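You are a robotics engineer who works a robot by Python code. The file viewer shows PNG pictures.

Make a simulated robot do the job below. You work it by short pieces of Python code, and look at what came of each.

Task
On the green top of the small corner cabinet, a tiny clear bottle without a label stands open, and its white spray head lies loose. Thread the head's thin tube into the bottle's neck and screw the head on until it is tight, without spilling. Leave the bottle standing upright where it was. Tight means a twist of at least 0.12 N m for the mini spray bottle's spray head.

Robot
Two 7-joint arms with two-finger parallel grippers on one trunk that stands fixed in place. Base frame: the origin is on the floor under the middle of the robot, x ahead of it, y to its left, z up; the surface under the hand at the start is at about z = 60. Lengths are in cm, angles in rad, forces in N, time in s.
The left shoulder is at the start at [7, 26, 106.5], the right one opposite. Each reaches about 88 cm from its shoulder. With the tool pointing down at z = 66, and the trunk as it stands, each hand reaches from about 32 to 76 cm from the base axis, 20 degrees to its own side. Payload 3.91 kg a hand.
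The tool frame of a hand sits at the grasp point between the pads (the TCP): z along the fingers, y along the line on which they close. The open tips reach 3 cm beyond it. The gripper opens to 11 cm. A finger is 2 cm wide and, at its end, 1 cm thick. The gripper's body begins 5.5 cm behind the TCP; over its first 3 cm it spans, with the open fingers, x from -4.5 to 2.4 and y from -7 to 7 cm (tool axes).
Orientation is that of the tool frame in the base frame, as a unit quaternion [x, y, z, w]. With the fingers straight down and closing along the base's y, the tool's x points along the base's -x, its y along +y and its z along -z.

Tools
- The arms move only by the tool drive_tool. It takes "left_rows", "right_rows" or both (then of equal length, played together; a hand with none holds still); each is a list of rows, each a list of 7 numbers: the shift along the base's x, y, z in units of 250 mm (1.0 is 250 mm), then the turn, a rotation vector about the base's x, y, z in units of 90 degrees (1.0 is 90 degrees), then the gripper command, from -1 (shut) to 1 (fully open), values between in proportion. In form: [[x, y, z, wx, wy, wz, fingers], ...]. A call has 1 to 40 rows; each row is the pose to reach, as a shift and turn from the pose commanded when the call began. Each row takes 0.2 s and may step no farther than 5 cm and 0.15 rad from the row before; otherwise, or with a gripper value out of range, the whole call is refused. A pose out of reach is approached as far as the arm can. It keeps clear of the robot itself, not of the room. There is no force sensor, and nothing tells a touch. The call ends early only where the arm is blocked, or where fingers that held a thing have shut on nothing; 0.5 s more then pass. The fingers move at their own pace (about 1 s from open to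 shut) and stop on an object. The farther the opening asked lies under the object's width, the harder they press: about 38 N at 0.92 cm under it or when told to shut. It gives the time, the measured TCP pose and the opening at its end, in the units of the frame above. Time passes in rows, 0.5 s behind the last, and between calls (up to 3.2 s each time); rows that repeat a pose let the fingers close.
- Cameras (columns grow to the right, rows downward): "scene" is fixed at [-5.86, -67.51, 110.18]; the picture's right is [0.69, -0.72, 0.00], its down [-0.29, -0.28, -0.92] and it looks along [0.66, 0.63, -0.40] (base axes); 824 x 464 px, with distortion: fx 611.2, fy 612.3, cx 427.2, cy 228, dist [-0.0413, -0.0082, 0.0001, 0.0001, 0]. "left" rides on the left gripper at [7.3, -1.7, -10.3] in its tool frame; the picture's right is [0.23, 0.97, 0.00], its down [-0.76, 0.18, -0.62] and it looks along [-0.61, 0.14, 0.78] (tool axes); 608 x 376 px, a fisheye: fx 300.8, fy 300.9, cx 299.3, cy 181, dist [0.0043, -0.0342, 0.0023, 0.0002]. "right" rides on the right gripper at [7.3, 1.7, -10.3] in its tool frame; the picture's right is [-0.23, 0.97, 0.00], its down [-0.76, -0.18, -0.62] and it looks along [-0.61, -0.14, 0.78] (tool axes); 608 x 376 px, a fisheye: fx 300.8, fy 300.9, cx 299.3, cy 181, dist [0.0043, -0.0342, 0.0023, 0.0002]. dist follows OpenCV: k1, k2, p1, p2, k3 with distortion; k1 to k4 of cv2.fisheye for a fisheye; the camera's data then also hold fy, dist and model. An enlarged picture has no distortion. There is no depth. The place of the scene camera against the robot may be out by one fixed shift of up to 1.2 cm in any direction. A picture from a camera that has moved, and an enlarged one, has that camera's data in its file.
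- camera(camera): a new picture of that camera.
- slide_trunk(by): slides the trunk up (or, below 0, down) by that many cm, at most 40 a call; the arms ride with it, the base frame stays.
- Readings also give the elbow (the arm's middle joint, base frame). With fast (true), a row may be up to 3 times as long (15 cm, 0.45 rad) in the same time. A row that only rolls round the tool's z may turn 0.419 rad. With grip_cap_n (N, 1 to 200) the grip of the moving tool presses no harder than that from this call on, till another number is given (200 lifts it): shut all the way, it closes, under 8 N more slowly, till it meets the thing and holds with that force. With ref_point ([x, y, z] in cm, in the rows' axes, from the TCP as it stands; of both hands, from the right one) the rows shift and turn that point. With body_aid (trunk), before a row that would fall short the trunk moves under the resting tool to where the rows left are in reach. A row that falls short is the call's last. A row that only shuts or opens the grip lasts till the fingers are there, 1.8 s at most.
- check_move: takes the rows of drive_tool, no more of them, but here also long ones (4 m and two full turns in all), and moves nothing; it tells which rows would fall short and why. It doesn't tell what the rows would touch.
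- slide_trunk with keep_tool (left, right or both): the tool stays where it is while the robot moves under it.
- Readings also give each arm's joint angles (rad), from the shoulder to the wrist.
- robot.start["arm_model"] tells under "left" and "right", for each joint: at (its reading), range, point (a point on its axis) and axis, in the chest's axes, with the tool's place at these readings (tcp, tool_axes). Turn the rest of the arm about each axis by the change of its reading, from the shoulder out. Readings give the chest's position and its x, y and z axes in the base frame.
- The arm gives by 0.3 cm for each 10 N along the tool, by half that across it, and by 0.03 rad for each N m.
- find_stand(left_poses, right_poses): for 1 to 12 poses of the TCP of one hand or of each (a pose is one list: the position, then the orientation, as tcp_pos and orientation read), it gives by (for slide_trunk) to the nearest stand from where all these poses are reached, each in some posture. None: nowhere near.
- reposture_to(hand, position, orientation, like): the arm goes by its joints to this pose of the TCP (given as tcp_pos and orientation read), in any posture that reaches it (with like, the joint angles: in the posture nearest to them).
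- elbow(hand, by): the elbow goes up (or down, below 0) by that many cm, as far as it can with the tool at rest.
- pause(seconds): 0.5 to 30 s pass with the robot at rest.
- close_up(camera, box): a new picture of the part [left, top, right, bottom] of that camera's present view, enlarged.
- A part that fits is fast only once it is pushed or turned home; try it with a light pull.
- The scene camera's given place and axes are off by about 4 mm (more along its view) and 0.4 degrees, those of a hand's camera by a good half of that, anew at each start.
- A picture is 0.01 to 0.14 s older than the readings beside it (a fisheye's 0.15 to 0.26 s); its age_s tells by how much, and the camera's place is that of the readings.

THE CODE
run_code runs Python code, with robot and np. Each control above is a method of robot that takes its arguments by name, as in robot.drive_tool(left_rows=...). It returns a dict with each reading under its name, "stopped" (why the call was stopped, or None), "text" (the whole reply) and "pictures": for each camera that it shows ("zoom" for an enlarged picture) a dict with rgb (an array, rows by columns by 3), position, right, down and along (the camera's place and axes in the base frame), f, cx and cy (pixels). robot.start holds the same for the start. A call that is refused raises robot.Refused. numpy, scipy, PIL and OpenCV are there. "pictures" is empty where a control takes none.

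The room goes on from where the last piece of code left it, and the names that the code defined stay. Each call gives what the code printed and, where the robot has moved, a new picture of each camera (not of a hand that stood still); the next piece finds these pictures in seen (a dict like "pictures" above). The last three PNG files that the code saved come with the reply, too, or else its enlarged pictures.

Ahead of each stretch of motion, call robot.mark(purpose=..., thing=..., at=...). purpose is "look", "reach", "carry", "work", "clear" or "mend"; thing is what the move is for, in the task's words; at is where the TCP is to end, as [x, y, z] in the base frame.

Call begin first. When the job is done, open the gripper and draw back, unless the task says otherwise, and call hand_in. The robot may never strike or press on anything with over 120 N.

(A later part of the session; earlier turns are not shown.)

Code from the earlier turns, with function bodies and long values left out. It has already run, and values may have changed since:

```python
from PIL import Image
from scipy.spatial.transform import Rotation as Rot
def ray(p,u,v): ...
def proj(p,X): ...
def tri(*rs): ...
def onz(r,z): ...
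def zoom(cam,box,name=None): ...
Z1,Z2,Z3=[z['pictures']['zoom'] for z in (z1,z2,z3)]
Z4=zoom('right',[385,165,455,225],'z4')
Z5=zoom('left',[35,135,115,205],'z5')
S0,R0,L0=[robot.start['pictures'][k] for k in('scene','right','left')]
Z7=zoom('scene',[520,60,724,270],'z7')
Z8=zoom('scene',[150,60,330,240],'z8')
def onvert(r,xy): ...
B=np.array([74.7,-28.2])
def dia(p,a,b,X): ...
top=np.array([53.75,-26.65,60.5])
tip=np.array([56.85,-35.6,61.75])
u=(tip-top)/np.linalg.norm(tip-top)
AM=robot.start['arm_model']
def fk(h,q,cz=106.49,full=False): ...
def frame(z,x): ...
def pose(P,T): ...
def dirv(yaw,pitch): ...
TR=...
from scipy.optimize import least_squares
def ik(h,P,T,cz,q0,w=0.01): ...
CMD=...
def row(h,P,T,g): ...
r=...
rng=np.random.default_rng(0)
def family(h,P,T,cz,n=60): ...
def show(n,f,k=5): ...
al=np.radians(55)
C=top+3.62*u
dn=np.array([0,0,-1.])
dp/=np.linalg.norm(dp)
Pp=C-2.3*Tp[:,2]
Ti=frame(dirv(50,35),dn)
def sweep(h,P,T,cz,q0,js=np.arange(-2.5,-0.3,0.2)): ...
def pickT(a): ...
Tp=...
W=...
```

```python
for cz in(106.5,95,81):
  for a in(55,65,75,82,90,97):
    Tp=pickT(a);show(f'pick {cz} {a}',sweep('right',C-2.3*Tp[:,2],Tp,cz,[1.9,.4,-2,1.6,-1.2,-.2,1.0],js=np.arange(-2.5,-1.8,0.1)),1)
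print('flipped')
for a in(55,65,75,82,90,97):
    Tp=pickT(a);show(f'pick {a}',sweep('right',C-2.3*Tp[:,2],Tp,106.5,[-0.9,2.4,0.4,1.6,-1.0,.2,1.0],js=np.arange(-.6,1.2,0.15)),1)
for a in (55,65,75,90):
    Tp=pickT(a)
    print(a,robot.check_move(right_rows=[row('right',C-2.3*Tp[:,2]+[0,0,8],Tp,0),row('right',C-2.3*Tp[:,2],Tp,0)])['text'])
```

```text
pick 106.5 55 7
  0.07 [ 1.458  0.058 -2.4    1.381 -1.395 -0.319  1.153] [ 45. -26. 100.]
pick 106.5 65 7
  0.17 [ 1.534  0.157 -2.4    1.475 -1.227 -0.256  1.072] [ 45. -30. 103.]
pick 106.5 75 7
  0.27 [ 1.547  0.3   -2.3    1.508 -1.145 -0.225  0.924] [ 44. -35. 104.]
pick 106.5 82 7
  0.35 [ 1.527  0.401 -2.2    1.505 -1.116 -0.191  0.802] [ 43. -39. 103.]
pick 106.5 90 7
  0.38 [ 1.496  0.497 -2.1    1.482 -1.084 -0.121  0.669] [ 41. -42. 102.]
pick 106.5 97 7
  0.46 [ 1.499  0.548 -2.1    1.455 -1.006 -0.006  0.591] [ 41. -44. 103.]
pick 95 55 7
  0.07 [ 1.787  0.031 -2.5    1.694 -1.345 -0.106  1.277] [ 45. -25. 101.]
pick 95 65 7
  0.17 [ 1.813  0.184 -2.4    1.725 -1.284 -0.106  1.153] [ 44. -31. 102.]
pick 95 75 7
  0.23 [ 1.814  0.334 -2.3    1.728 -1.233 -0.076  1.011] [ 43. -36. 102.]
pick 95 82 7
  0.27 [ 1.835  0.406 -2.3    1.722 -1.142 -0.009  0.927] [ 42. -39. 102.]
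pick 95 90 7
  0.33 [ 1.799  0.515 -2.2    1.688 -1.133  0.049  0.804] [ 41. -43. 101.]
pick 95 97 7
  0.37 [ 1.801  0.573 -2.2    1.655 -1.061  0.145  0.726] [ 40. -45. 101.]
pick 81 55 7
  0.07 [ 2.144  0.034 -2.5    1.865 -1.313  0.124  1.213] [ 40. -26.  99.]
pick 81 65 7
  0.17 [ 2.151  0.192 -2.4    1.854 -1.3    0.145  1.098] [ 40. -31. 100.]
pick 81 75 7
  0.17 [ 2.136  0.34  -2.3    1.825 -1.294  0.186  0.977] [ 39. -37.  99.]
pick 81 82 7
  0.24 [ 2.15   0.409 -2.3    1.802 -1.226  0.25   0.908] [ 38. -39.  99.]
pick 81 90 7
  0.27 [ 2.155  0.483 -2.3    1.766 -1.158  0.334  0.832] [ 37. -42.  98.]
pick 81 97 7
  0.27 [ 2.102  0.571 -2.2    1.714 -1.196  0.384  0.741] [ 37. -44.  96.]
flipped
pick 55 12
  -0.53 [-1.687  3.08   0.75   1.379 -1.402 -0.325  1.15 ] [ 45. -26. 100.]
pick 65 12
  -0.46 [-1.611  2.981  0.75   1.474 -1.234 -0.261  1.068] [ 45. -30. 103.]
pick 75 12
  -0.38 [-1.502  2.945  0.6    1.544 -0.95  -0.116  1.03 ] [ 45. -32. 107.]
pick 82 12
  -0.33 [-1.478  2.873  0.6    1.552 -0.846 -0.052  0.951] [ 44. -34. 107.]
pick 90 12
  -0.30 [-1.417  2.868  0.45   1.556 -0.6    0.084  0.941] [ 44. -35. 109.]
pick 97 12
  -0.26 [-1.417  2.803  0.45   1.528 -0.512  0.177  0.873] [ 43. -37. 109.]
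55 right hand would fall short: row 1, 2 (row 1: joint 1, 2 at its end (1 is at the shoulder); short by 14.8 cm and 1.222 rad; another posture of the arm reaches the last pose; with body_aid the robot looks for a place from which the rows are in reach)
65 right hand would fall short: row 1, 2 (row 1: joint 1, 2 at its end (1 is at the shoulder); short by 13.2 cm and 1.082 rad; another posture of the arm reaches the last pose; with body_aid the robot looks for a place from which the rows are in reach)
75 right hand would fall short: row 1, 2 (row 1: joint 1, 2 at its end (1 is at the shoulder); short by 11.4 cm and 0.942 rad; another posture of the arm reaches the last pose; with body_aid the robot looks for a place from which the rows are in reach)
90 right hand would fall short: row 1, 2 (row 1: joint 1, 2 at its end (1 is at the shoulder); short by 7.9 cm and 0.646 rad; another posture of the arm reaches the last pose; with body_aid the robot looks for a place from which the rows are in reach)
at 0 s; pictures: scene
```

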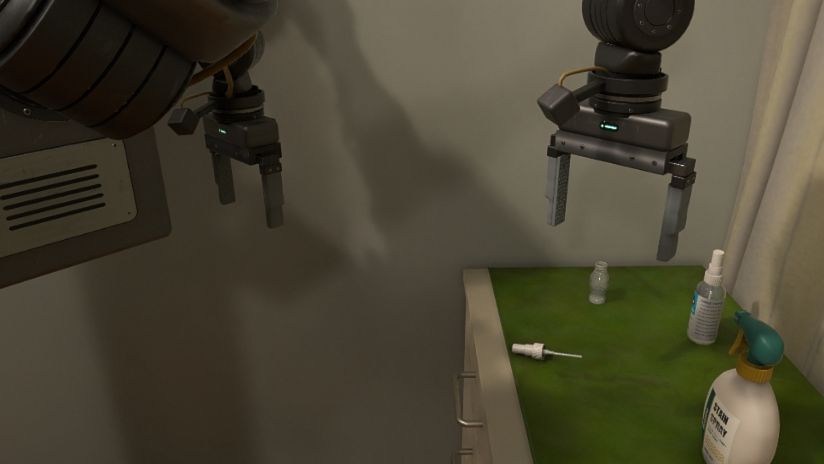

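```python
Tp=pickT(68)
Ppre=C-2.3*Tp[:,2]+np.array([0,0,6.5])
f=sweep('right',Ppre,Tp,81,[1.9,.4,-2,1.6,-1.2,-.2,1.0],js=np.arange(-2.5,-2.1,0.05));show('pre',f,3)
qpre=f[0][1]
q0=np.array(robot.start['right_joint angles'])
for s in np.linspace(0,1,11):
    P,T,pts=fk('right',q0+s*(qpre-q0),full=True);print(round(s,1),P.round(1),T[:,2].round(2),'wrist',pts[5].round(0),'elbow',pts[3].round(0))
for az in(35,50):
  Ti=frame(dirv(az,22),dn)
  for z in(76,67.2): show(f'ins {az} {z}',sweep('right',np.r_[62,-25,z]-2.3*Ti[:,2],Ti,81,[2,1,-1.7,1.8,-.7,.2,1.7]),1)
```

```text
pre 8
  0.17 [ 2.304  0.218 -2.4    1.837 -1.287  0.295  0.989] [ 36. -32. 104.]
  0.12 [ 2.279  0.241 -2.35   1.83  -1.342  0.276  0.978] [ 37. -33. 104.]
  0.12 [ 2.327  0.193 -2.45   1.844 -1.231  0.313  1.002] [ 36. -31. 105.]
0.0 [ 45.7 -42.4  88.1] [ 0. -0. -1.] wrist [ 46. -42. 107.] elbow [ 27. -52. 126.]
0.1 [ 41.6 -51.3  89.1] [ 0.08  0.05 -1.  ] wrist [ 40. -52. 108.] elbow [ 18. -58. 124.]
0.2 [ 37.6 -54.5  85.8] [ 0.12  0.18 -0.98] wrist [ 35. -58. 104.] elbow [ 11. -62. 119.]
0.3 [ 36.2 -52.1  80.4] [ 0.14  0.36 -0.92] wrist [ 33. -59.  98.] elbow [  9. -64. 111.]
0.4 [ 37.7 -45.3  76. ] [ 0.11  0.52 -0.85] wrist [ 36. -55.  92.] elbow [ 12. -64. 103.]
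0.5 [ 40.5 -36.5  74.2] [ 0.01  0.62 -0.78] wrist [ 40. -48.  89.] elbow [ 18. -62.  99.]
0.6 [ 42.9 -28.3  74.7] [-0.12  0.61 -0.78] wrist [ 45. -40.  90.] elbow [ 26. -58.  98.]
0.7 [ 44.8 -22.8  76.6] [-0.21  0.47 -0.86] wrist [ 49. -32.  93.] elbow [ 34. -53. 102.]
0.8 [ 47.1 -21.2  79.6] [-0.19  0.22 -0.96] wrist [ 51. -25.  98.] elbow [ 39. -46. 110.]
0.9 [ 50.7 -23.7  85. ] [-0.05 -0.12 -0.99] wrist [ 52. -21. 104.] elbow [ 40. -39. 120.]
1.0 [ 54.6 -29.   95. ] [ 0.16 -0.47 -0.87] wrist [ 51. -20. 111.] elbow [ 36. -32. 130.]
ins 35 76 11
  0.44 [ 1.172  0.996 -0.7    2.073 -0.989 -0.307  1.761] [ 29. -57.  75.]
ins 35 67.2 11
  0.45 [ 0.799  0.928 -0.5    2.065 -0.892 -0.388  1.507] [ 26. -56.  66.]
ins 50 76 11
  0.61 [ 1.283  1.065 -0.9    1.904 -0.823  0.075  1.542] [ 27. -58.  77.]
ins 50 67.2 11
  0.62 [ 0.934  1.014 -0.7    1.895 -0.788  0.008  1.344] [ 26. -57.  70.]
at 0 s; pictures: none, as the robot has not moved
```

```python
def brief(r):
    print({k:v for k,v in r.items() if k not in('pictures','text','chest axes')})
Phigh=Ppre+[0,0,25.5]
robot.mark(purpose='reach',thing='spray head',at=[float(a) for a in Ppre])
try:
    r=robot.reposture_to(hand='right',position=pose(Phigh,Tp)[:3],orientation=pose(Phigh,Tp)[3:],like=[float(a) for a in qpre])
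    print(r['text'])
except robot.Refused as e: print('REFUSED',e)
```

```text
time: 6.3
left_tcp_pos: [31.65, 2.04, 82.4]
left_orientation: [0.0, 1.0, -0.001, 0.0]
left_width: 11.02
left_joint angles: [2.225, -0.202, -2.164, 2.288, -0.632, 0.091, -2.382]
left_elbow: [36.79, 15.82, 127.42]
right_tcp_pos: [54.52, -29.0, 94.84]
right_orientation: [0.788, -0.561, 0.207, 0.148]
right_width: 10.99
right_joint angles: [2.311, 0.211, -2.419, 1.831, -1.269, 0.304, 0.984]
right_elbow: [36.1, -32.14, 130.01]
trunk travel left (down, up): [-57.5, 36.5]
chest position: [0.15, -0.11, 106.51]
chest axes: [[1.0, 0.0, -0.0002], [0.0, 1.0, 0.0002], [0.0002, -0.0002, 1.0]]
at 6 s; pictures: scene, right
```

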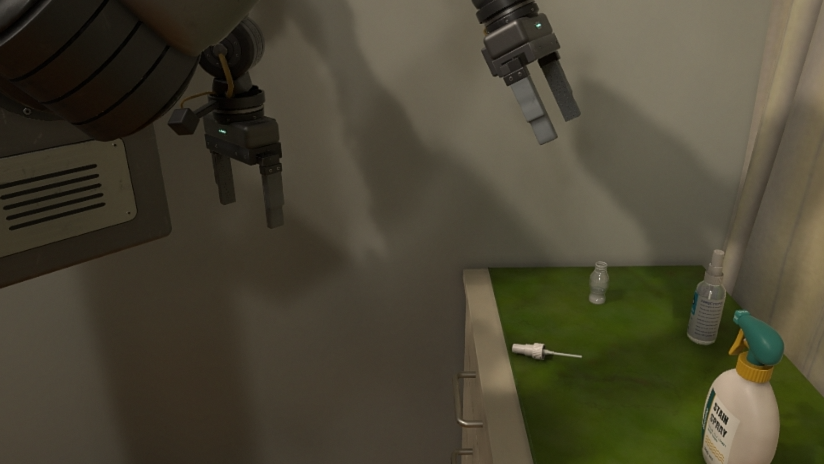

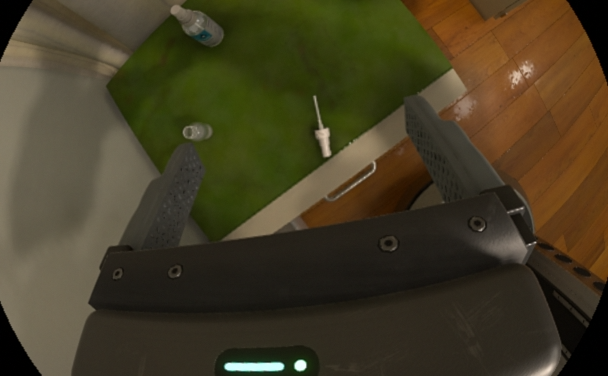

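```python
R1=seen['right'];S1=seen['scene'];r1=r
A1=zoom('right',[280,85,360,165],'a1')
A2=zoom('right',[168,102,228,162],'a2')
A3=zoom('scene',[440,0,620,150],'a3')
for p in (A1,A2,A3): print({a:(b if a!='rgb' else b.shape) for a,b in p.items()})
print(proj(A1,[top,tip,C]),proj(A2,[[*B,60],[*B,66.6]]))
```

```text
{'position': array([ 53.46, -30.84, 107.42]), 'right': array([-0.985, -0.133, -0.11 ]), 'down': array([-0.15 ,  0.974,  0.169]), 'along': array([ 0.085,  0.182, -0.98 ]), 'f': 2156.7, 'cx': 147.3, 'cy': 722.4, 'age_s': 0.202, 'rgb': (608, 608, 3)}
{'position': array([ 53.46, -30.84, 107.42]), 'right': array([-0.985, -0.133, -0.11 ]), 'down': array([-0.15 ,  0.974,  0.169]), 'along': array([ 0.085,  0.182, -0.98 ]), 'f': 2268.1, 'cx': 1121.6, 'cy': 703.6, 'age_s': 0.202, 'rgb': (608, 608, 3)}
{'position': array([ -5.86, -67.51, 110.18]), 'right': array([ 0.691, -0.723,  0.   ]), 'down': array([-0.29 , -0.277, -0.916]), 'along': array([ 0.662,  0.633, -0.401]), 'f': 1848.1, 'cx': 97.9, 'cy': 695.4, 'age_s': 0.093, 'rgb': (460, 824, 3)}
[[345.952 543.751]
 [259.732  94.936]
 [314.433 379.683]] [[373.474 302.948]
 [220.171 301.381]]
at 6 s; pictures: a1.png, a2.png, a3.png
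```

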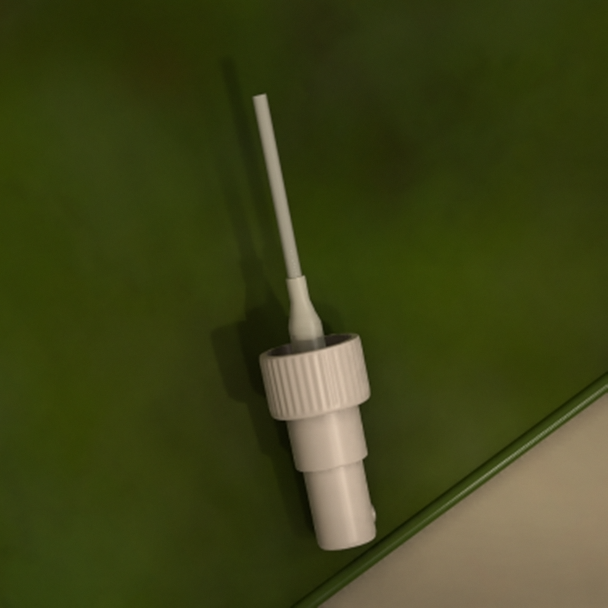

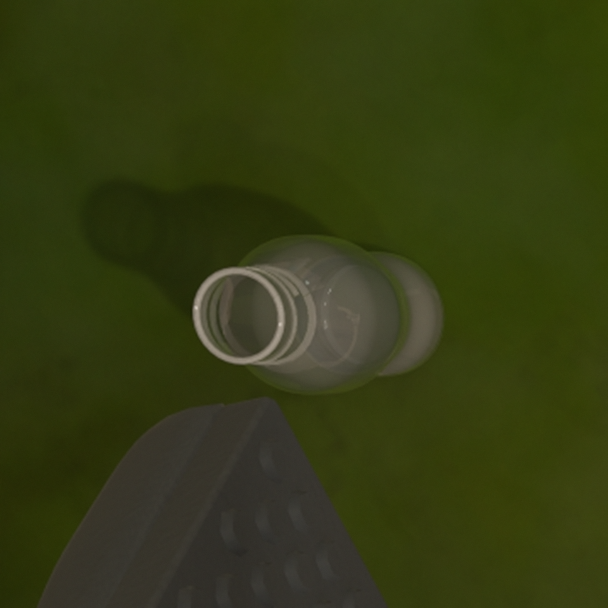

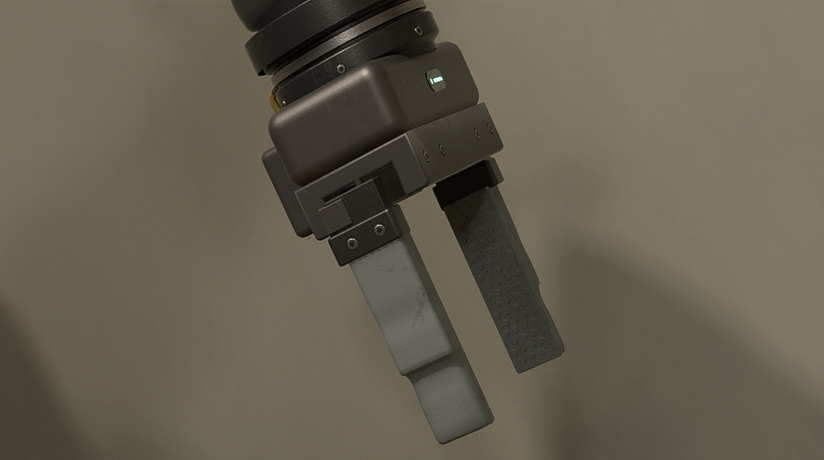

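```python
print('rim',tri(ray(A2,238.5,315.5),ray(Z2,434,101)))
print('base',tri(ray(A2,381,314),ray(Z2,405,345),ray(Z4,254,253)),tri(ray(A2,381,314),ray(Z4,254,253)))
print('tip',tri(ray(A1,260,96),ray(Z1,618,273),ray(Z3,89,438),ray(Z5,188,340)),tri(ray(A1,260,96),ray(Z3,89,438)))
print('top',tri(ray(A1,347,541),ray(Z1,172,216),ray(Z3,424,229),ray(Z5,464,296)),tri(ray(A1,347,541),ray(Z3,424,229)))
B=np.array([74.4,-28.2])
def wallinfo(P,T,cz):
    f=sweep('left',P,T,cz,[1.389,-0.33,-1.322,0.9,-0.225,-0.296,-1.864],js=np.arange(-2.3,-0.8,0.2))
    if not f: return None
    return 'best margin %.2f'%f[0][0],f[0][1].round(2),'max elbow x+y %.1f'%max(e[0]+e[1] for m,q,e in f),'ok j3',sorted(round(q[2],1) for m,q,e in f if m>0)
for yaw,pos in [(-45,B),(-45,B-6*dirv(-45,0)[:2]),(-30,B),(-30,B-6*dirv(-30,0)[:2]),(-20,B),(-20,B-6*dirv(-20,0)[:2]),(-45,[65,-32]),(-45,[63,-33]),(-55,[63,-33]),(-30,[65,-30])]:
    TL=frame(dirv(yaw,14),[0,0,1]);print(yaw,pos,wallinfo(np.r_[pos,63.6]-2*TL[:,2],TL,81))
```

```text
rim (array([ 74.435, -28.187,  66.68 ]), [0.23461262000715727, 0.23461262000715324])
base (array([ 74.386, -28.173,  60.343]), [0.16344558950791954, 0.36008610983995054, 0.26198667211181004]) (array([ 74.621, -27.959,  59.745]), [0.017808665057492137, 0.01780866505749927])
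tip (array([ 56.875, -35.629,  61.797]), [0.06329506089469036, 0.3515933994092154, 0.3383659810576107, 0.16860569498374867]) (array([ 56.867, -35.611,  61.108]), [0.04279639701862789, 0.04279639701862194])
top (array([ 53.791, -26.708,  60.46 ]), [0.05548012512737612, 0.39272310548202277, 0.35265945062943005, 0.21521933510543576]) (array([ 53.694, -26.593,  59.867]), [0.07898785010155446, 0.07898785010155758])
-45 [ 74.4 -28.2] ('best margin 0.06', array([ 1.33, -0.34, -1.5 ,  0.64, -0.1 , -0.23, -1.78]), 'max elbow x+y 51.3', 'ok j3', [np.float64(-2.1), np.float64(-1.9), np.float64(-1.7), np.float64(-1.5), np.float64(-1.3), np.float64(-1.1)])
-45 [ 70.157 -23.957] ('best margin 0.29', array([ 1.3 , -0.11, -1.5 ,  1.14, -0.1 , -0.49, -1.77]), 'max elbow x+y 62.4', 'ok j3', [np.float64(-2.3), np.float64(-2.1), np.float64(-1.9), np.float64(-1.7), np.float64(-1.5), np.float64(-1.3), np.float64(-1.1), np.float64(-0.9)])
-30 [ 74.4 -28.2] ('best margin -0.03', array([ 1.3 , -0.43, -1.5 ,  0.62, -0.02, -0.55, -1.76]), 'max elbow x+y 46.7', 'ok j3', [])
-30 [ 69.204 -25.2  ] ('best margin 0.18', array([ 1.25, -0.23, -1.5 ,  1.12,  0.02, -0.84, -1.81]), 'max elbow x+y 56.9', 'ok j3', [np.float64(-2.1), np.float64(-1.9), np.float64(-1.7), np.float64(-1.5), np.float64(-1.3), np.float64(-1.1), np.float64(-0.9)])
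-20 [ 74.4 -28.2] ('best margin -0.16', array([ 1.29, -0.56, -1.5 ,  0.44,  0.04, -0.66, -1.76]), 'max elbow x+y 39.7', 'ok j3', [])
-20 [ 68.762 -26.148] ('best margin 0.06', array([ 1.21, -0.35, -1.5 ,  1.01,  0.17, -1.01, -1.91]), 'max elbow x+y 51.1', 'ok j3', [np.float64(-1.7), np.float64(-1.5), np.float64(-1.3)])
-45 [65, -32] ('best margin 0.10', array([ 1.26, -0.3 , -1.5 ,  1.05, -0.06, -0.59, -1.82]), 'max elbow x+y 53.3', 'ok j3', [np.float64(-2.1), np.float64(-1.9), np.float64(-1.7), np.float64(-1.5), np.float64(-1.3), np.float64(-1.1)])
-45 [63, -33] ('best margin 0.09', array([ 1.24, -0.31, -1.5 ,  1.1 , -0.05, -0.65, -1.84]), 'max elbow x+y 52.6', 'ok j3', [np.float64(-1.9), np.float64(-1.7), np.float64(-1.5), np.float64(-1.3), np.float64(-1.1)])
-55 [63, -33] ('best margin 0.14', array([ 1.27, -0.26, -1.5 ,  1.07, -0.12, -0.42, -1.82]), 'max elbow x+y 55.0', 'ok j3', [np.float64(-2.1), np.float64(-1.9), np.float64(-1.7), np.float64(-1.5), np.float64(-1.3), np.float64(-1.1), np.float64(-0.9)])
-30 [65, -30] ('best margin 0.06', array([ 1.21, -0.34, -1.5 ,  1.09,  0.1 , -0.92, -1.9 ]), 'max elbow x+y 51.1', 'ok j3', [np.float64(-1.9), np.float64(-1.7), np.float64(-1.5), np.float64(-1.3)])
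at 6 s; pictures: none, as the robot has not moved
```

```python
robot.mark(purpose='reach',thing='spray head',at=[54.5,-29.0,68.8])
r=robot.slide_trunk(by=-26);print(r['text'])
```

```text
time: 10.1
left_tcp_pos: [31.67, 2.17, 56.29]
left_orientation: [0.0, 1.0, -0.001, 0.0]
left_width: 11.02
left_joint angles: [2.225, -0.201, -2.166, 2.288, -0.634, 0.091, -2.384]
left_elbow: [36.8, 15.77, 101.42]
right_tcp_pos: [54.6, -29.02, 69.1]
right_orientation: [0.788, -0.561, 0.207, 0.148]
right_width: 10.99
right_joint angles: [2.309, 0.211, -2.419, 1.829, -1.269, 0.304, 0.983]
right_elbow: [36.23, -31.96, 103.89]
trunk travel left (down, up): [-31.5, 62.5]
chest position: [0.08, -0.03, 80.57]
chest axes: [[1.0, 0.0, -0.0002], [0.0, 1.0, 0.0001], [0.0002, -0.0001, 1.0]]
at 10 s; pictures: scene, right, left
```

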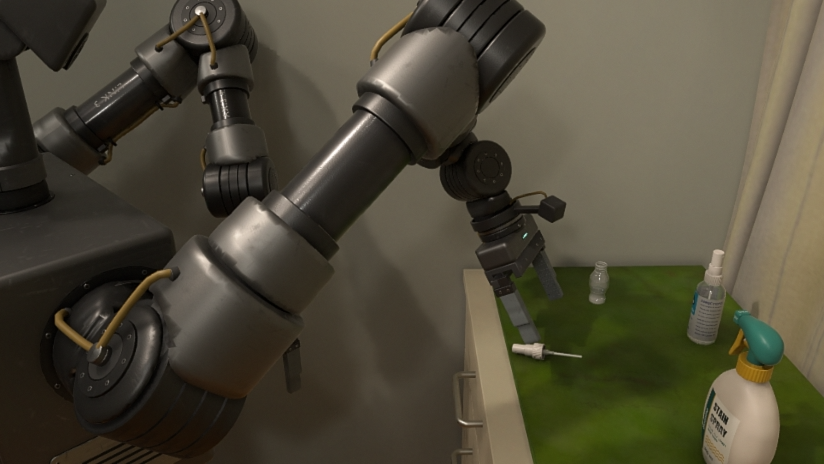

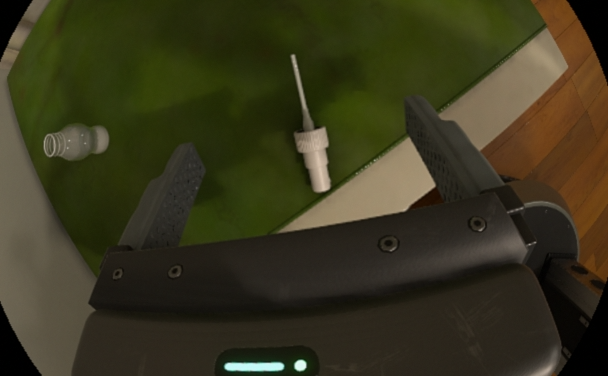

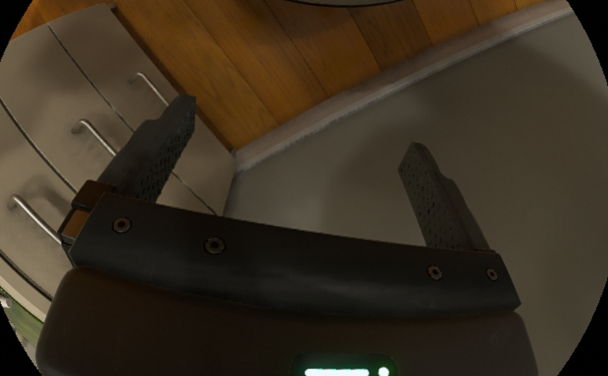

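```python
R2=seen['right'];S2=seen['scene'];L2=seen['left'];r2=r
B1=zoom('right',[230,45,385,200],'b1')
B2=zoom('right',[35,100,120,185],'b2')
B3=zoom('scene',[450,265,630,375],'b3')
for p in (B1,B2,B3): print({a:(b if a!='rgb' else b.shape) for a,b in p.items()})
```

```text
{'position': array([ 53.49, -30.79,  81.58]), 'right': array([-0.985, -0.131, -0.111]), 'down': array([-0.149,  0.974,  0.169]), 'along': array([ 0.086,  0.183, -0.979]), 'f': 1069.0, 'cx': 270.1, 'cy': 537.1, 'age_s': 0.224, 'rgb': (608, 608, 3)}
{'position': array([ 53.49, -30.79,  81.58]), 'right': array([-0.985, -0.131, -0.111]), 'down': array([-0.149,  0.974,  0.169]), 'along': array([ 0.086,  0.183, -0.979]), 'f': 973.4, 'cx': 1270.6, 'cy': 489.3, 'age_s': 0.224, 'rgb': (608, 608, 3)}
{'position': array([ -5.86, -67.51, 110.18]), 'right': array([ 0.691, -0.723,  0.   ]), 'down': array([-0.29 , -0.277, -0.916]), 'along': array([ 0.662,  0.633, -0.401]), 'f': 2535.6, 'cx': -59.0, 'cy': -153.4, 'age_s': 0.081, 'rgb': (460, 824, 3)}
at 10 s; pictures: b1.png, b2.png, b3.png
```

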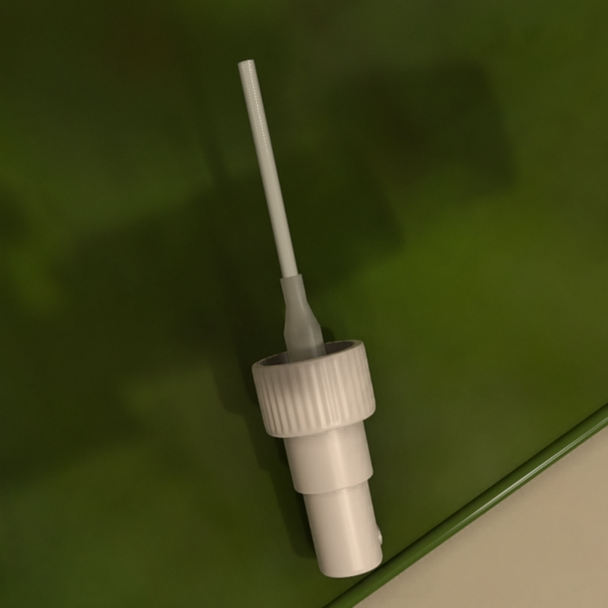

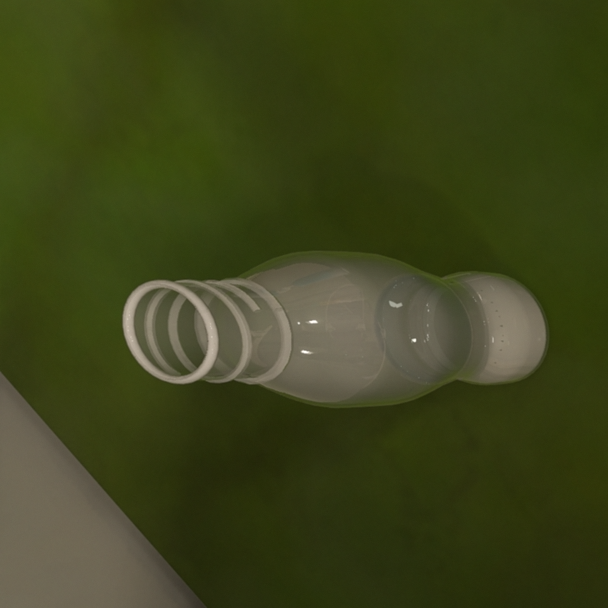

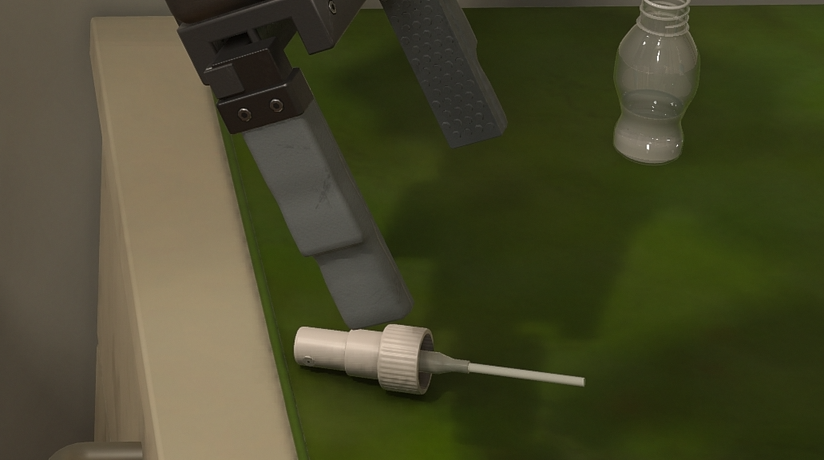

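```python
from PIL import ImageDraw
def tool(r,h): return np.array(r[h+'_tcp_pos'],float),Rot.from_quat(r[h+'_orientation']).as_matrix()
def overlay(p,polys,name,pts=()):
    im=Image.fromarray(p['rgb']).copy();d=ImageDraw.Draw(im)
    for pl in polys: d.line([tuple(a) for a in proj(p,pl)],fill=(255,0,0),width=1)
    for X in pts:
        a,b=proj(p,X)[0];d.ellipse([a-2,b-2,a+2,b+2],outline=(0,255,255))
    if name: im.save(name+'.png')
    return im
def pads(P,T,w):
    return [[P+T@np.array([x,s*w/2,z]) for x,z in[(-1,0),(-1,3),(1,3),(1,0)]] for s in(-1,1)]
def boxat(p,X,hw,hh=None):
    a,b=proj(p,X)[0];hh=hh or hw;H,Wd=p['rgb'].shape[:2]
    a=min(max(a,hw),Wd-hw);b=min(max(b,hh),H-hh)
    return [a-hw,b-hh,a+hw,b+hh]
def hcat(ims,name):
    ims=[Image.fromarray(i['rgb']) if isinstance(i,dict) else i for i in ims]
    o=Image.new('RGB',(sum(i.width for i in ims),max(i.height for i in ims)));x=0
    for i in ims:o.paste(i,(x,0));x+=i.width
    o.save(name+'.png')
P,T=tool(r2,'right')
F={}
for s in(-1,1):
    F['s',s]=zoom('scene',boxat(S2,P+T@[0,s*5.5,2],45,25))
    F['r',s]=zoom('right',boxat(R2,P+T@[0,s*5.5,2],40))
hcat([overlay(F['s',s],pads(P,T,11),None) for s in(-1,1)],'fs')
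hcat([overlay(F['r',s],pads(P,T,11),None) for s in(-1,1)],'fr')
print(T.T@(R2['position']-P), tool(r1,'right')[1].T@(R1['position']-tool(r1,'right')[0]))
```

```text
[  7.281   1.64  -10.219] [  7.402   1.616 -10.265]
at 10 s; pictures: fs.png, fr.png
```

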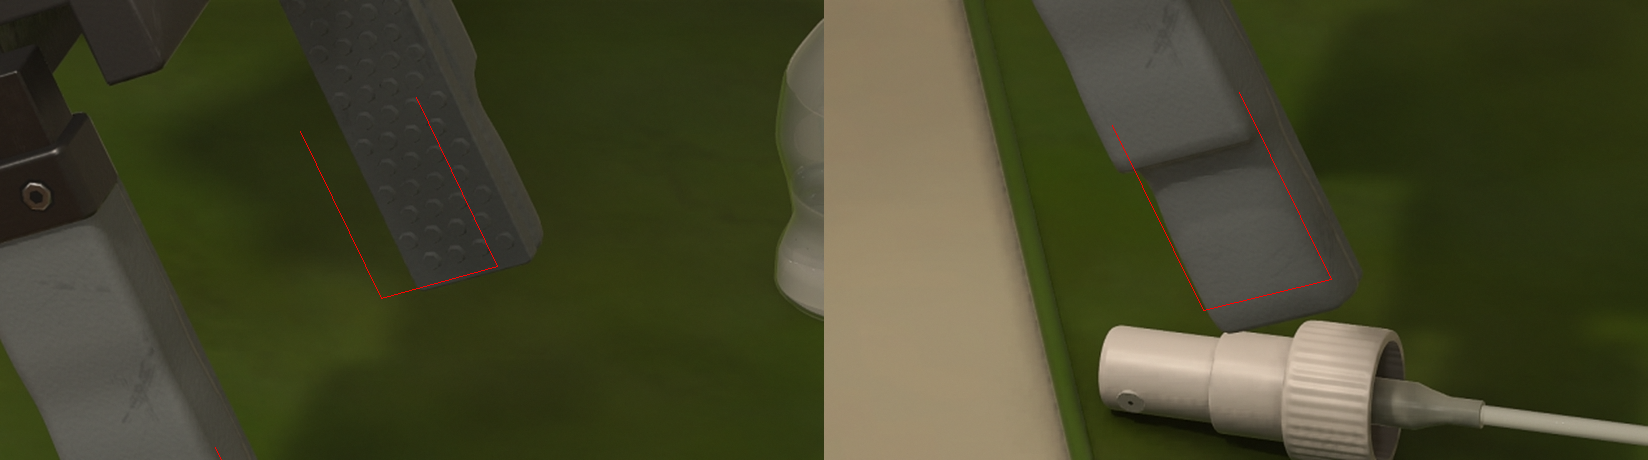

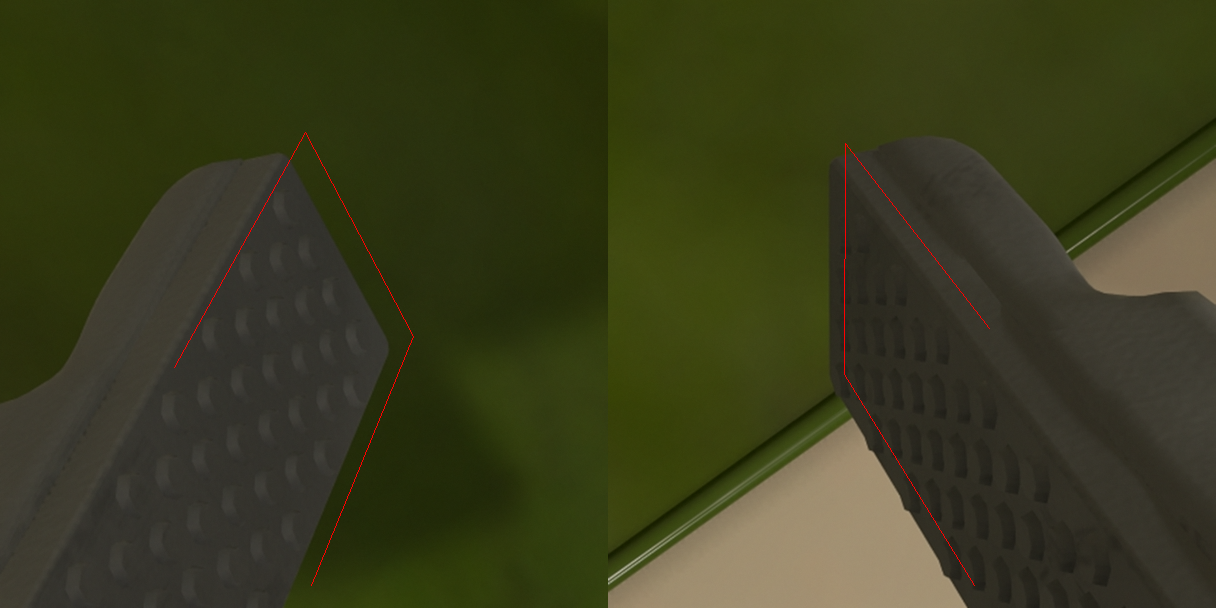

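```python
CAMT={'left':np.array([7.3,-1.7,-10.3]),'right':np.array([7.3,1.7,-10.3])}
def corr(p,cam,x):
    # x: 3 shift (camera axes, cm), 3 turn (camera axes)
    A=np.stack([p['right'],p['down'],p['along']],1);A2=A@Rot.from_rotvec(x[3:6]).as_matrix()
    q=dict(p);q['position']=np.array(p['position'])+A@x[:3];q['right'],q['down'],q['along']=A2.T;return q
st=robot.start
POSES={'R0':tool(st,'right'),'L0':tool(st,'left'),'R1':tool(r1,'right'),'R2':tool(r2,'right')}
CP={'R0':R0,'L0':L0,'R1':R1,'R2':R2}
# (camera, picture, pose key of camera, pixel, point)
OBS=[('scene',F['s',-1],None,(418,290),('R2',-1,-5.5)),('scene',F['s',-1],None,(531,260),('R2',1,-5.5)),
('scene',Z7,None,(262,363),('R0',1,5.5)),('scene',Z7,None,(283,352),('R0',-1,5.5)),
('scene',A3,None,(520,373),('R1',-1,-5.5)),('scene',A3,None,(561,356),('R1',1,-5.5)),
('scene',Z8,None,(374,370),('L0',1,5.5)),('scene',Z8,None,(403,363),('L0',-1,5.5)),
('right',F['r',-1],'R2',(287,152),('R2',1,-5.5)),('right',F['r',-1],'R2',(390,348),('R2',-1,-5.5)),
('right',F['r',1],'R2',(222,160),('R2',1,5.5)),('right',F['r',1],'R2',(222,386),('R2',-1,5.5)),
('scene',Z1,None,(618,273),'tip'),('right',Z3,'R0',(89,438),'tip'),('left',Z5,'L0',(188,340),'tip'),('right',A1,'R1',(260,96),'tip'),('right',B1,'R2',(246,62),'tip'),
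('scene',Z1,None,(437,249),'tube'),('right',Z3,'R0',(217,359),'tube'),('right',A1,'R1',(296,279),'tube'),('right',B1,'R2',(290.5,277),'tube'),
('scene',Z1,None,(172,216),'top'),('right',Z3,'R0',(424,229),'top'),('left',Z5,'L0',(464,296),'top'),('right',A1,'R1',(347,541),'top'),('right',B1,'R2',(351,565),'top'),
('scene',Z1,None,(369,241),'cb'),('right',Z3,'R0',(267,326),'cb'),('right',A1,'R1',(309,346),'cb'),('right',B1,'R2',(307,354),'cb'),
('scene',Z2,None,(434,101),'rim'),('right',A2,'R1',(238.5,315.5),'rim'),('right',B2,'R2',(170.5,332),'rim')]
X0={'tip':tip,'tube':top+5.8*u,'top':top,'cb':top+4.3*u,'rim':np.r_[B,66.6]}
def bundle(verbose=True):
    pk=list(POSES);xk=list(X0)
    def un(x):
        cam={'scene':x[0:6],'right':x[6:12],'left':x[12:18]};hw,tz=x[18:20]
        dP={k:x[20+6*i:26+6*i] for i,k in enumerate(pk)};o=20+6*len(pk)
        return cam,hw,tz,dP,{k:x[o+3*i:o+3*i+3] for i,k in enumerate(xk)}
    def f(x):
        cam,hw,tz,dP,X=un(x);res=[]
        for c,p,k,px,pt in OBS:
            q=dict(p)
            if k:
                P,T=POSES[k];D=Rot.from_rotvec(dP[k][3:]).as_matrix()
                q['position']=P+dP[k][:3]+D@T@CAMT[c]
                for a in('right','down','along'):q[a]=D@q[a]
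            q=corr(q,c,cam[c])
            if isinstance(pt,str):Y=X[pt]
            else:
                P,T=POSES[pt[0]];Y=P+dP[pt[0]][:3]+T@[pt[1]*hw,pt[2],tz]
            dist=np.linalg.norm(Y-q['position']);sig=np.hypot(1.0,0.02*p['f']/dist)
            res+=list((proj(q,Y)[0]-px)/sig)
        res+=list(cam['scene'][:3]/0.7)+list(cam['scene'][3:]/0.005)
        for c in('right','left'):res+=list(cam[c][:3]/0.18)+list(cam[c][3:]/0.003)
        res+=[(hw-1)/0.04,(tz-3)/0.05]
        for k in pk:
            P,T=POSES[k];c='right' if k[0]=='R' else 'left'
            res+=list(dP[k][:3]/0.06)+list(dP[k][3:]/0.001)
            if k in CP: res+=list((P+dP[k][:3]+T@CAMT[c]-CP[k]['position'])/0.07)
        return np.array(res)
    x0=np.r_[np.zeros(18),1,3,np.zeros(6*len(pk)),np.concatenate([X0[k] for k in xk])]
    s=least_squares(f,x0,x_scale='jac');sd=np.sqrt(np.diag(np.linalg.inv(s.jac.T@s.jac)))
    a,b=un(s.x),un(sd)
    if verbose:
        print('cost',s.cost,'res',s.fun[:2*len(OBS)].round(1))
        print(a[0],a[1],a[2]);[print(k,a[4][k],b[4][k]) for k in xk]
    return a
CAL,hw,tz,dP,X=bundle()
uu=(X['tip']-X['top']);print(np.linalg.norm(uu),uu/np.linalg.norm(uu));v=X['cb']-X['top'];print(np.linalg.norm(v),v/np.linalg.norm(v));v=X['tip']-X['tube'];print(np.linalg.norm(v),v/np.linalg.norm(v))
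b1=corr(B1,'right',CAL['right'])
print('collar',dia(b1,(251.5,368),(364,345),X['cb']),'btn',dia(b1,(319,566),(383,555),X['top']),'tube',dia(b1,(238,63),(254.5,61),X['tip']))
z2c=corr(Z2,'scene',CAL['scene'])
for n,a,b in [('rim',(392,97),(476,105)),('bead',(384,143),(473,152)),('belly',(347,222),(491,236)),('waist',(357,297),(461,306)),('foot',(345,343),(464,353))]:
    c=(np.array(a)+b)/2;Y=onvert(ray(z2c,*c),X['rim'][:2]);print(n,Y,dia(z2c,a,b,Y))
```

```text
cost 25.178415071541945 res [ 0.8 -0.6  0.  -0.7 -0.2  0.6  0.8  0.3 -1.5  0.9  0.2 -0.8 -1.5  0.5
  1.  -1.5  0.1 -0.   1.4 -0.2 -0.6  0.8 -0.5 -0.9 -0.4 -0.   0.5 -0.1
  0.6  0.2  0.2 -0.4 -0.1 -0.8 -0.1 -0.1  0.2 -0.3 -0.3 -0.4 -0.  -0.
  0.8  0.4 -0.6 -0.1 -0.7 -0.3 -0.1  1.2 -0.3  0.8  0.1  0.2  0.2  0.4
  0.2  0.2  0.  -0.1 -0.5  0.9  0.2 -0.  -0.6 -0. ]
{'scene': array([-0.074,  0.124, -0.494,  0.   , -0.006, -0.001]), 'right': array([ 0.086, -0.2  ,  0.1  , -0.004,  0.   ,  0.001]), 'left': array([-0.147, -0.12 , -0.018,  0.002, -0.   ,  0.   ])} 0.9634334526507611 2.990572272926415
tip [ 56.636 -35.509  61.895] [0.042 0.038 0.074]
tube [ 55.423 -32.004  61.39 ] [0.041 0.038 0.076]
top [ 53.561 -26.633  60.545] [0.041 0.038 0.076]
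cb [ 54.947 -30.663  61.168] [0.041 0.038 0.077]
rim [ 74.078 -27.989  66.603] [0.076 0.046 0.083]
9.490045625324079 [ 0.324 -0.935  0.142]
4.307420704584178 [ 0.322 -0.936  0.145]
3.7424416454046003 [ 0.324 -0.936  0.135]
collar 2.1439379647862844 btn 1.2885213166927179 tube 0.2884357680805711
rim [ 74.086 -28.004  66.639] 1.8030806933633612
bead [ 74.089 -28.011  65.475] 1.9208112364406384
belly [ 74.097 -28.026  63.409] 3.1337312185643365
waist [ 74.088 -28.01   61.534] 2.2799572740446994
foot [ 74.102 -28.036  60.324] 2.621352786966108
at 10 s; pictures: none, as the robot has not moved
```

```python
top=X['top'];u=uu/np.linalg.norm(uu);B=X['rim'][:2].copy()
CMD['right']=[Phigh-[0,0,26],Tp,1.0]
CMD['left']=[np.array([31.65,2.09,56.38]),CMD['left'][1],1.0]
print(CMD['right'][0],POSES['R2'][0]+dP['R2'][:3])
def G(w): return w/5.5-1
def ease(s): return s*s*(3-2*s)
def seg(a,b,n,smooth=True,ref=(0,0,0)):
    ref=np.array(ref,float);rv=Rot.from_matrix(b[1]@a[1].T).as_rotvec();out=[]
    pa=a[0]+a[1]@ref;pb=b[0]+b[1]@ref
    for i in range(1,n+1):
        s=ease(i/n) if smooth else i/n
        T=Rot.from_rotvec(rv*s).as_matrix()@a[1]
        out.append([pa+(pb-pa)*s-T@ref,T,a[2]+(b[2]-a[2])*s])
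    return out
def rows(**paths): return {h+'_rows':[row(h,*w) for w in p] for h,p in paths.items() if p}
def check(**paths): return robot.check_move(**rows(**paths))['text']
LOG=[]
def go(left=None,right=None,**kw):
    global last
    r=robot.drive_tool(**rows(left=left,right=right),**kw);last=r;LOG.append(r)
    print('t',r['time'],'stopped',r['stopped'],'chest',r['chest position'])
    for h,p in(('left',left),('right',right)):
        if p:
            CMD[h]=list(p[-1]);P,T=tool(r,h)
            print(h,P,'err',P-CMD[h][0],Rot.from_matrix(T@CMD[h][1].T).as_rotvec(),'w',r[h+'_width'],'q',r[h+'_joint angles'],'elbow',r[h+'_elbow'])
    if r['stopped']: print(r['text'])
    return r
s0=3.0
dp=dn-u*(dn@u);dp/=np.linalg.norm(dp)
A=top+s0*u;corner=A+dp*(60.17-A[2])/dp[2]
Pg=corner-Tp@[-0.97,0,3]
print(Pg,Tp.T@(X['cb']-Pg),Tp.T@u)
path=seg(CMD['right'],[Pg,Tp,G(4.0)],7)
print(check(right=path))
robot.mark(purpose='reach',thing='spray head',at=[float(a) for a in Pg])
r=go(right=path,grip_cap_n=15)
D1=zoom('scene',[480,305,600,372],'d1');D2=zoom('right',[220,20,390,190],'d2')
```

```text
[ 54.554 -28.97   68.975] [ 54.623 -29.026  69.063]
[ 54.363 -28.948  63.259] [0.546 0.009 2.712] [ 0.931 -0.     0.364]
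every row is in reach
t 12.0 stopped None chest [0.07, -0.02, 80.56]
right [ 54.22 -28.78  63.24] err [-0.143  0.168 -0.019] [ 0.001  0.003 -0.001] w 7.73 q [2.194, 0.213, -2.423, 1.861, -1.241, 0.192, 1.072] elbow [38.86, -31.83, 100.37]
at 13 s; pictures: scene, right, d1.png, d2.png
```

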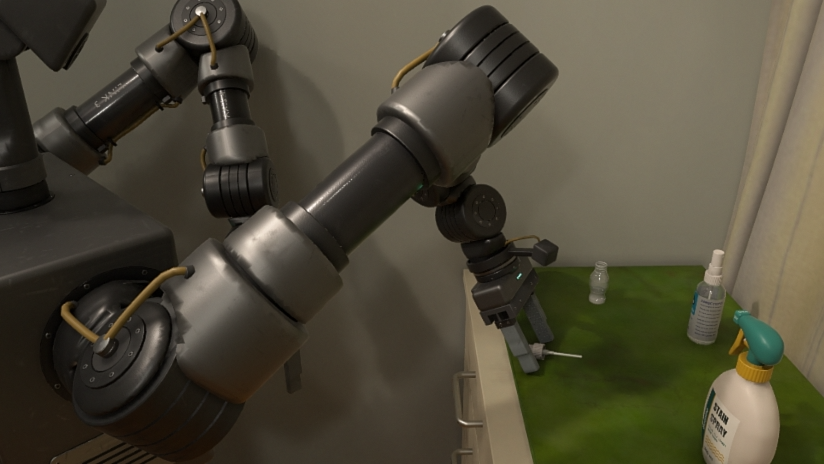

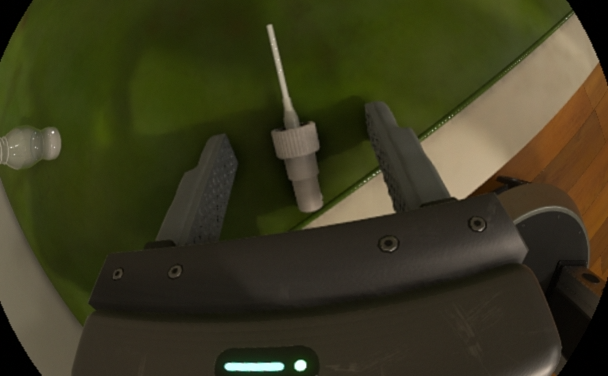

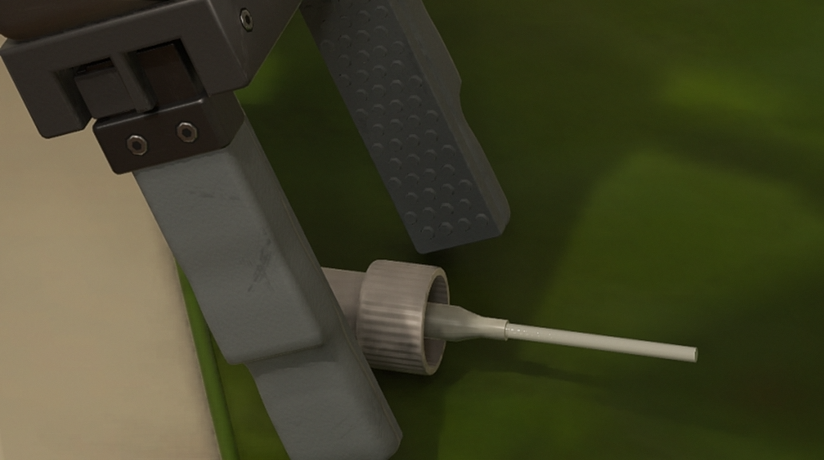

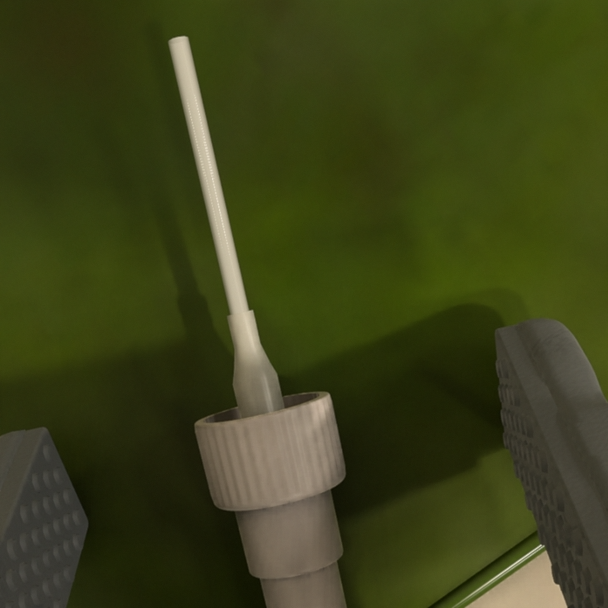

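```python
def now():
    r=robot.camera(camera='right');return r
rr=now();print(rr['text'])
def ctool(p,h,T):
    # calibrated picture of a hand camera, expressed in that hand's tool frame
    q=dict(p);q['position']=CAMT[h].copy()
    for a in('right','down','along'):q[a]=T.T@p[a]
    return corr(q,h,CAL[h])
P,T=tool(r,'right')
d2=ctool(D2,'right',T)
def head_from_view(p,ptip,pcb,ua,L=5.18):
    (o,a),(_,b)=ray(p,*ptip),ray(p,*pcb)
    s=np.linalg.lstsq(np.stack([a,-b],1),ua*L,rcond=None)[0]
    return o+a*s[0],o+b*s[1]
tp,cb=head_from_view(d2,(178,40),(262.5,411),T.T@u);print(tp,cb,dia(d2,(195,425),(330,396),cb))
overlay(corr(D1,'scene',CAL['scene']),pads(P,T,rr.get('right_width',7.7)),'d1o',[X['cb'],X['tip']]);
```

```text
taken
[ 5.489 -0.093  4.586] [ 0.658 -0.066  2.715] 2.1087368174995214
at 14 s; pictures: d1o.png
```

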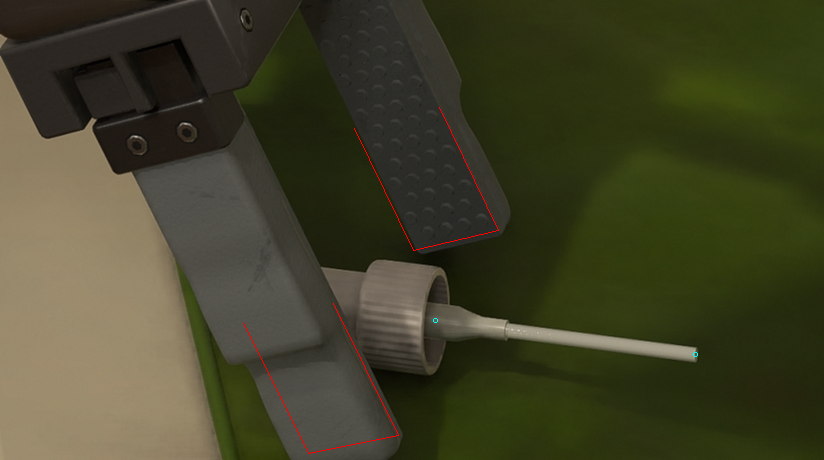

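```python
robot.mark(purpose='reach',thing='spray head',at=[float(a) for a in Pg])
r=go(right=[[Pg,Tp,-1]],grip_cap_n=15)
D1=zoom('scene',[480,305,600,372],'d1');D2=zoom('right',[220,20,390,190],'d2')
```

```text
t 15.3 stopped None chest [0.07, -0.03, 80.56]
right [ 54.24 -28.83  63.3 ] err [-0.123  0.118  0.041] [-0.003  0.    -0.002] w 2.02 q [2.194, 0.211, -2.421, 1.861, -1.244, 0.192, 1.072] elbow [39.04, -31.86, 100.53]
at 15 s; pictures: scene, right, d1.png, d2.png
```

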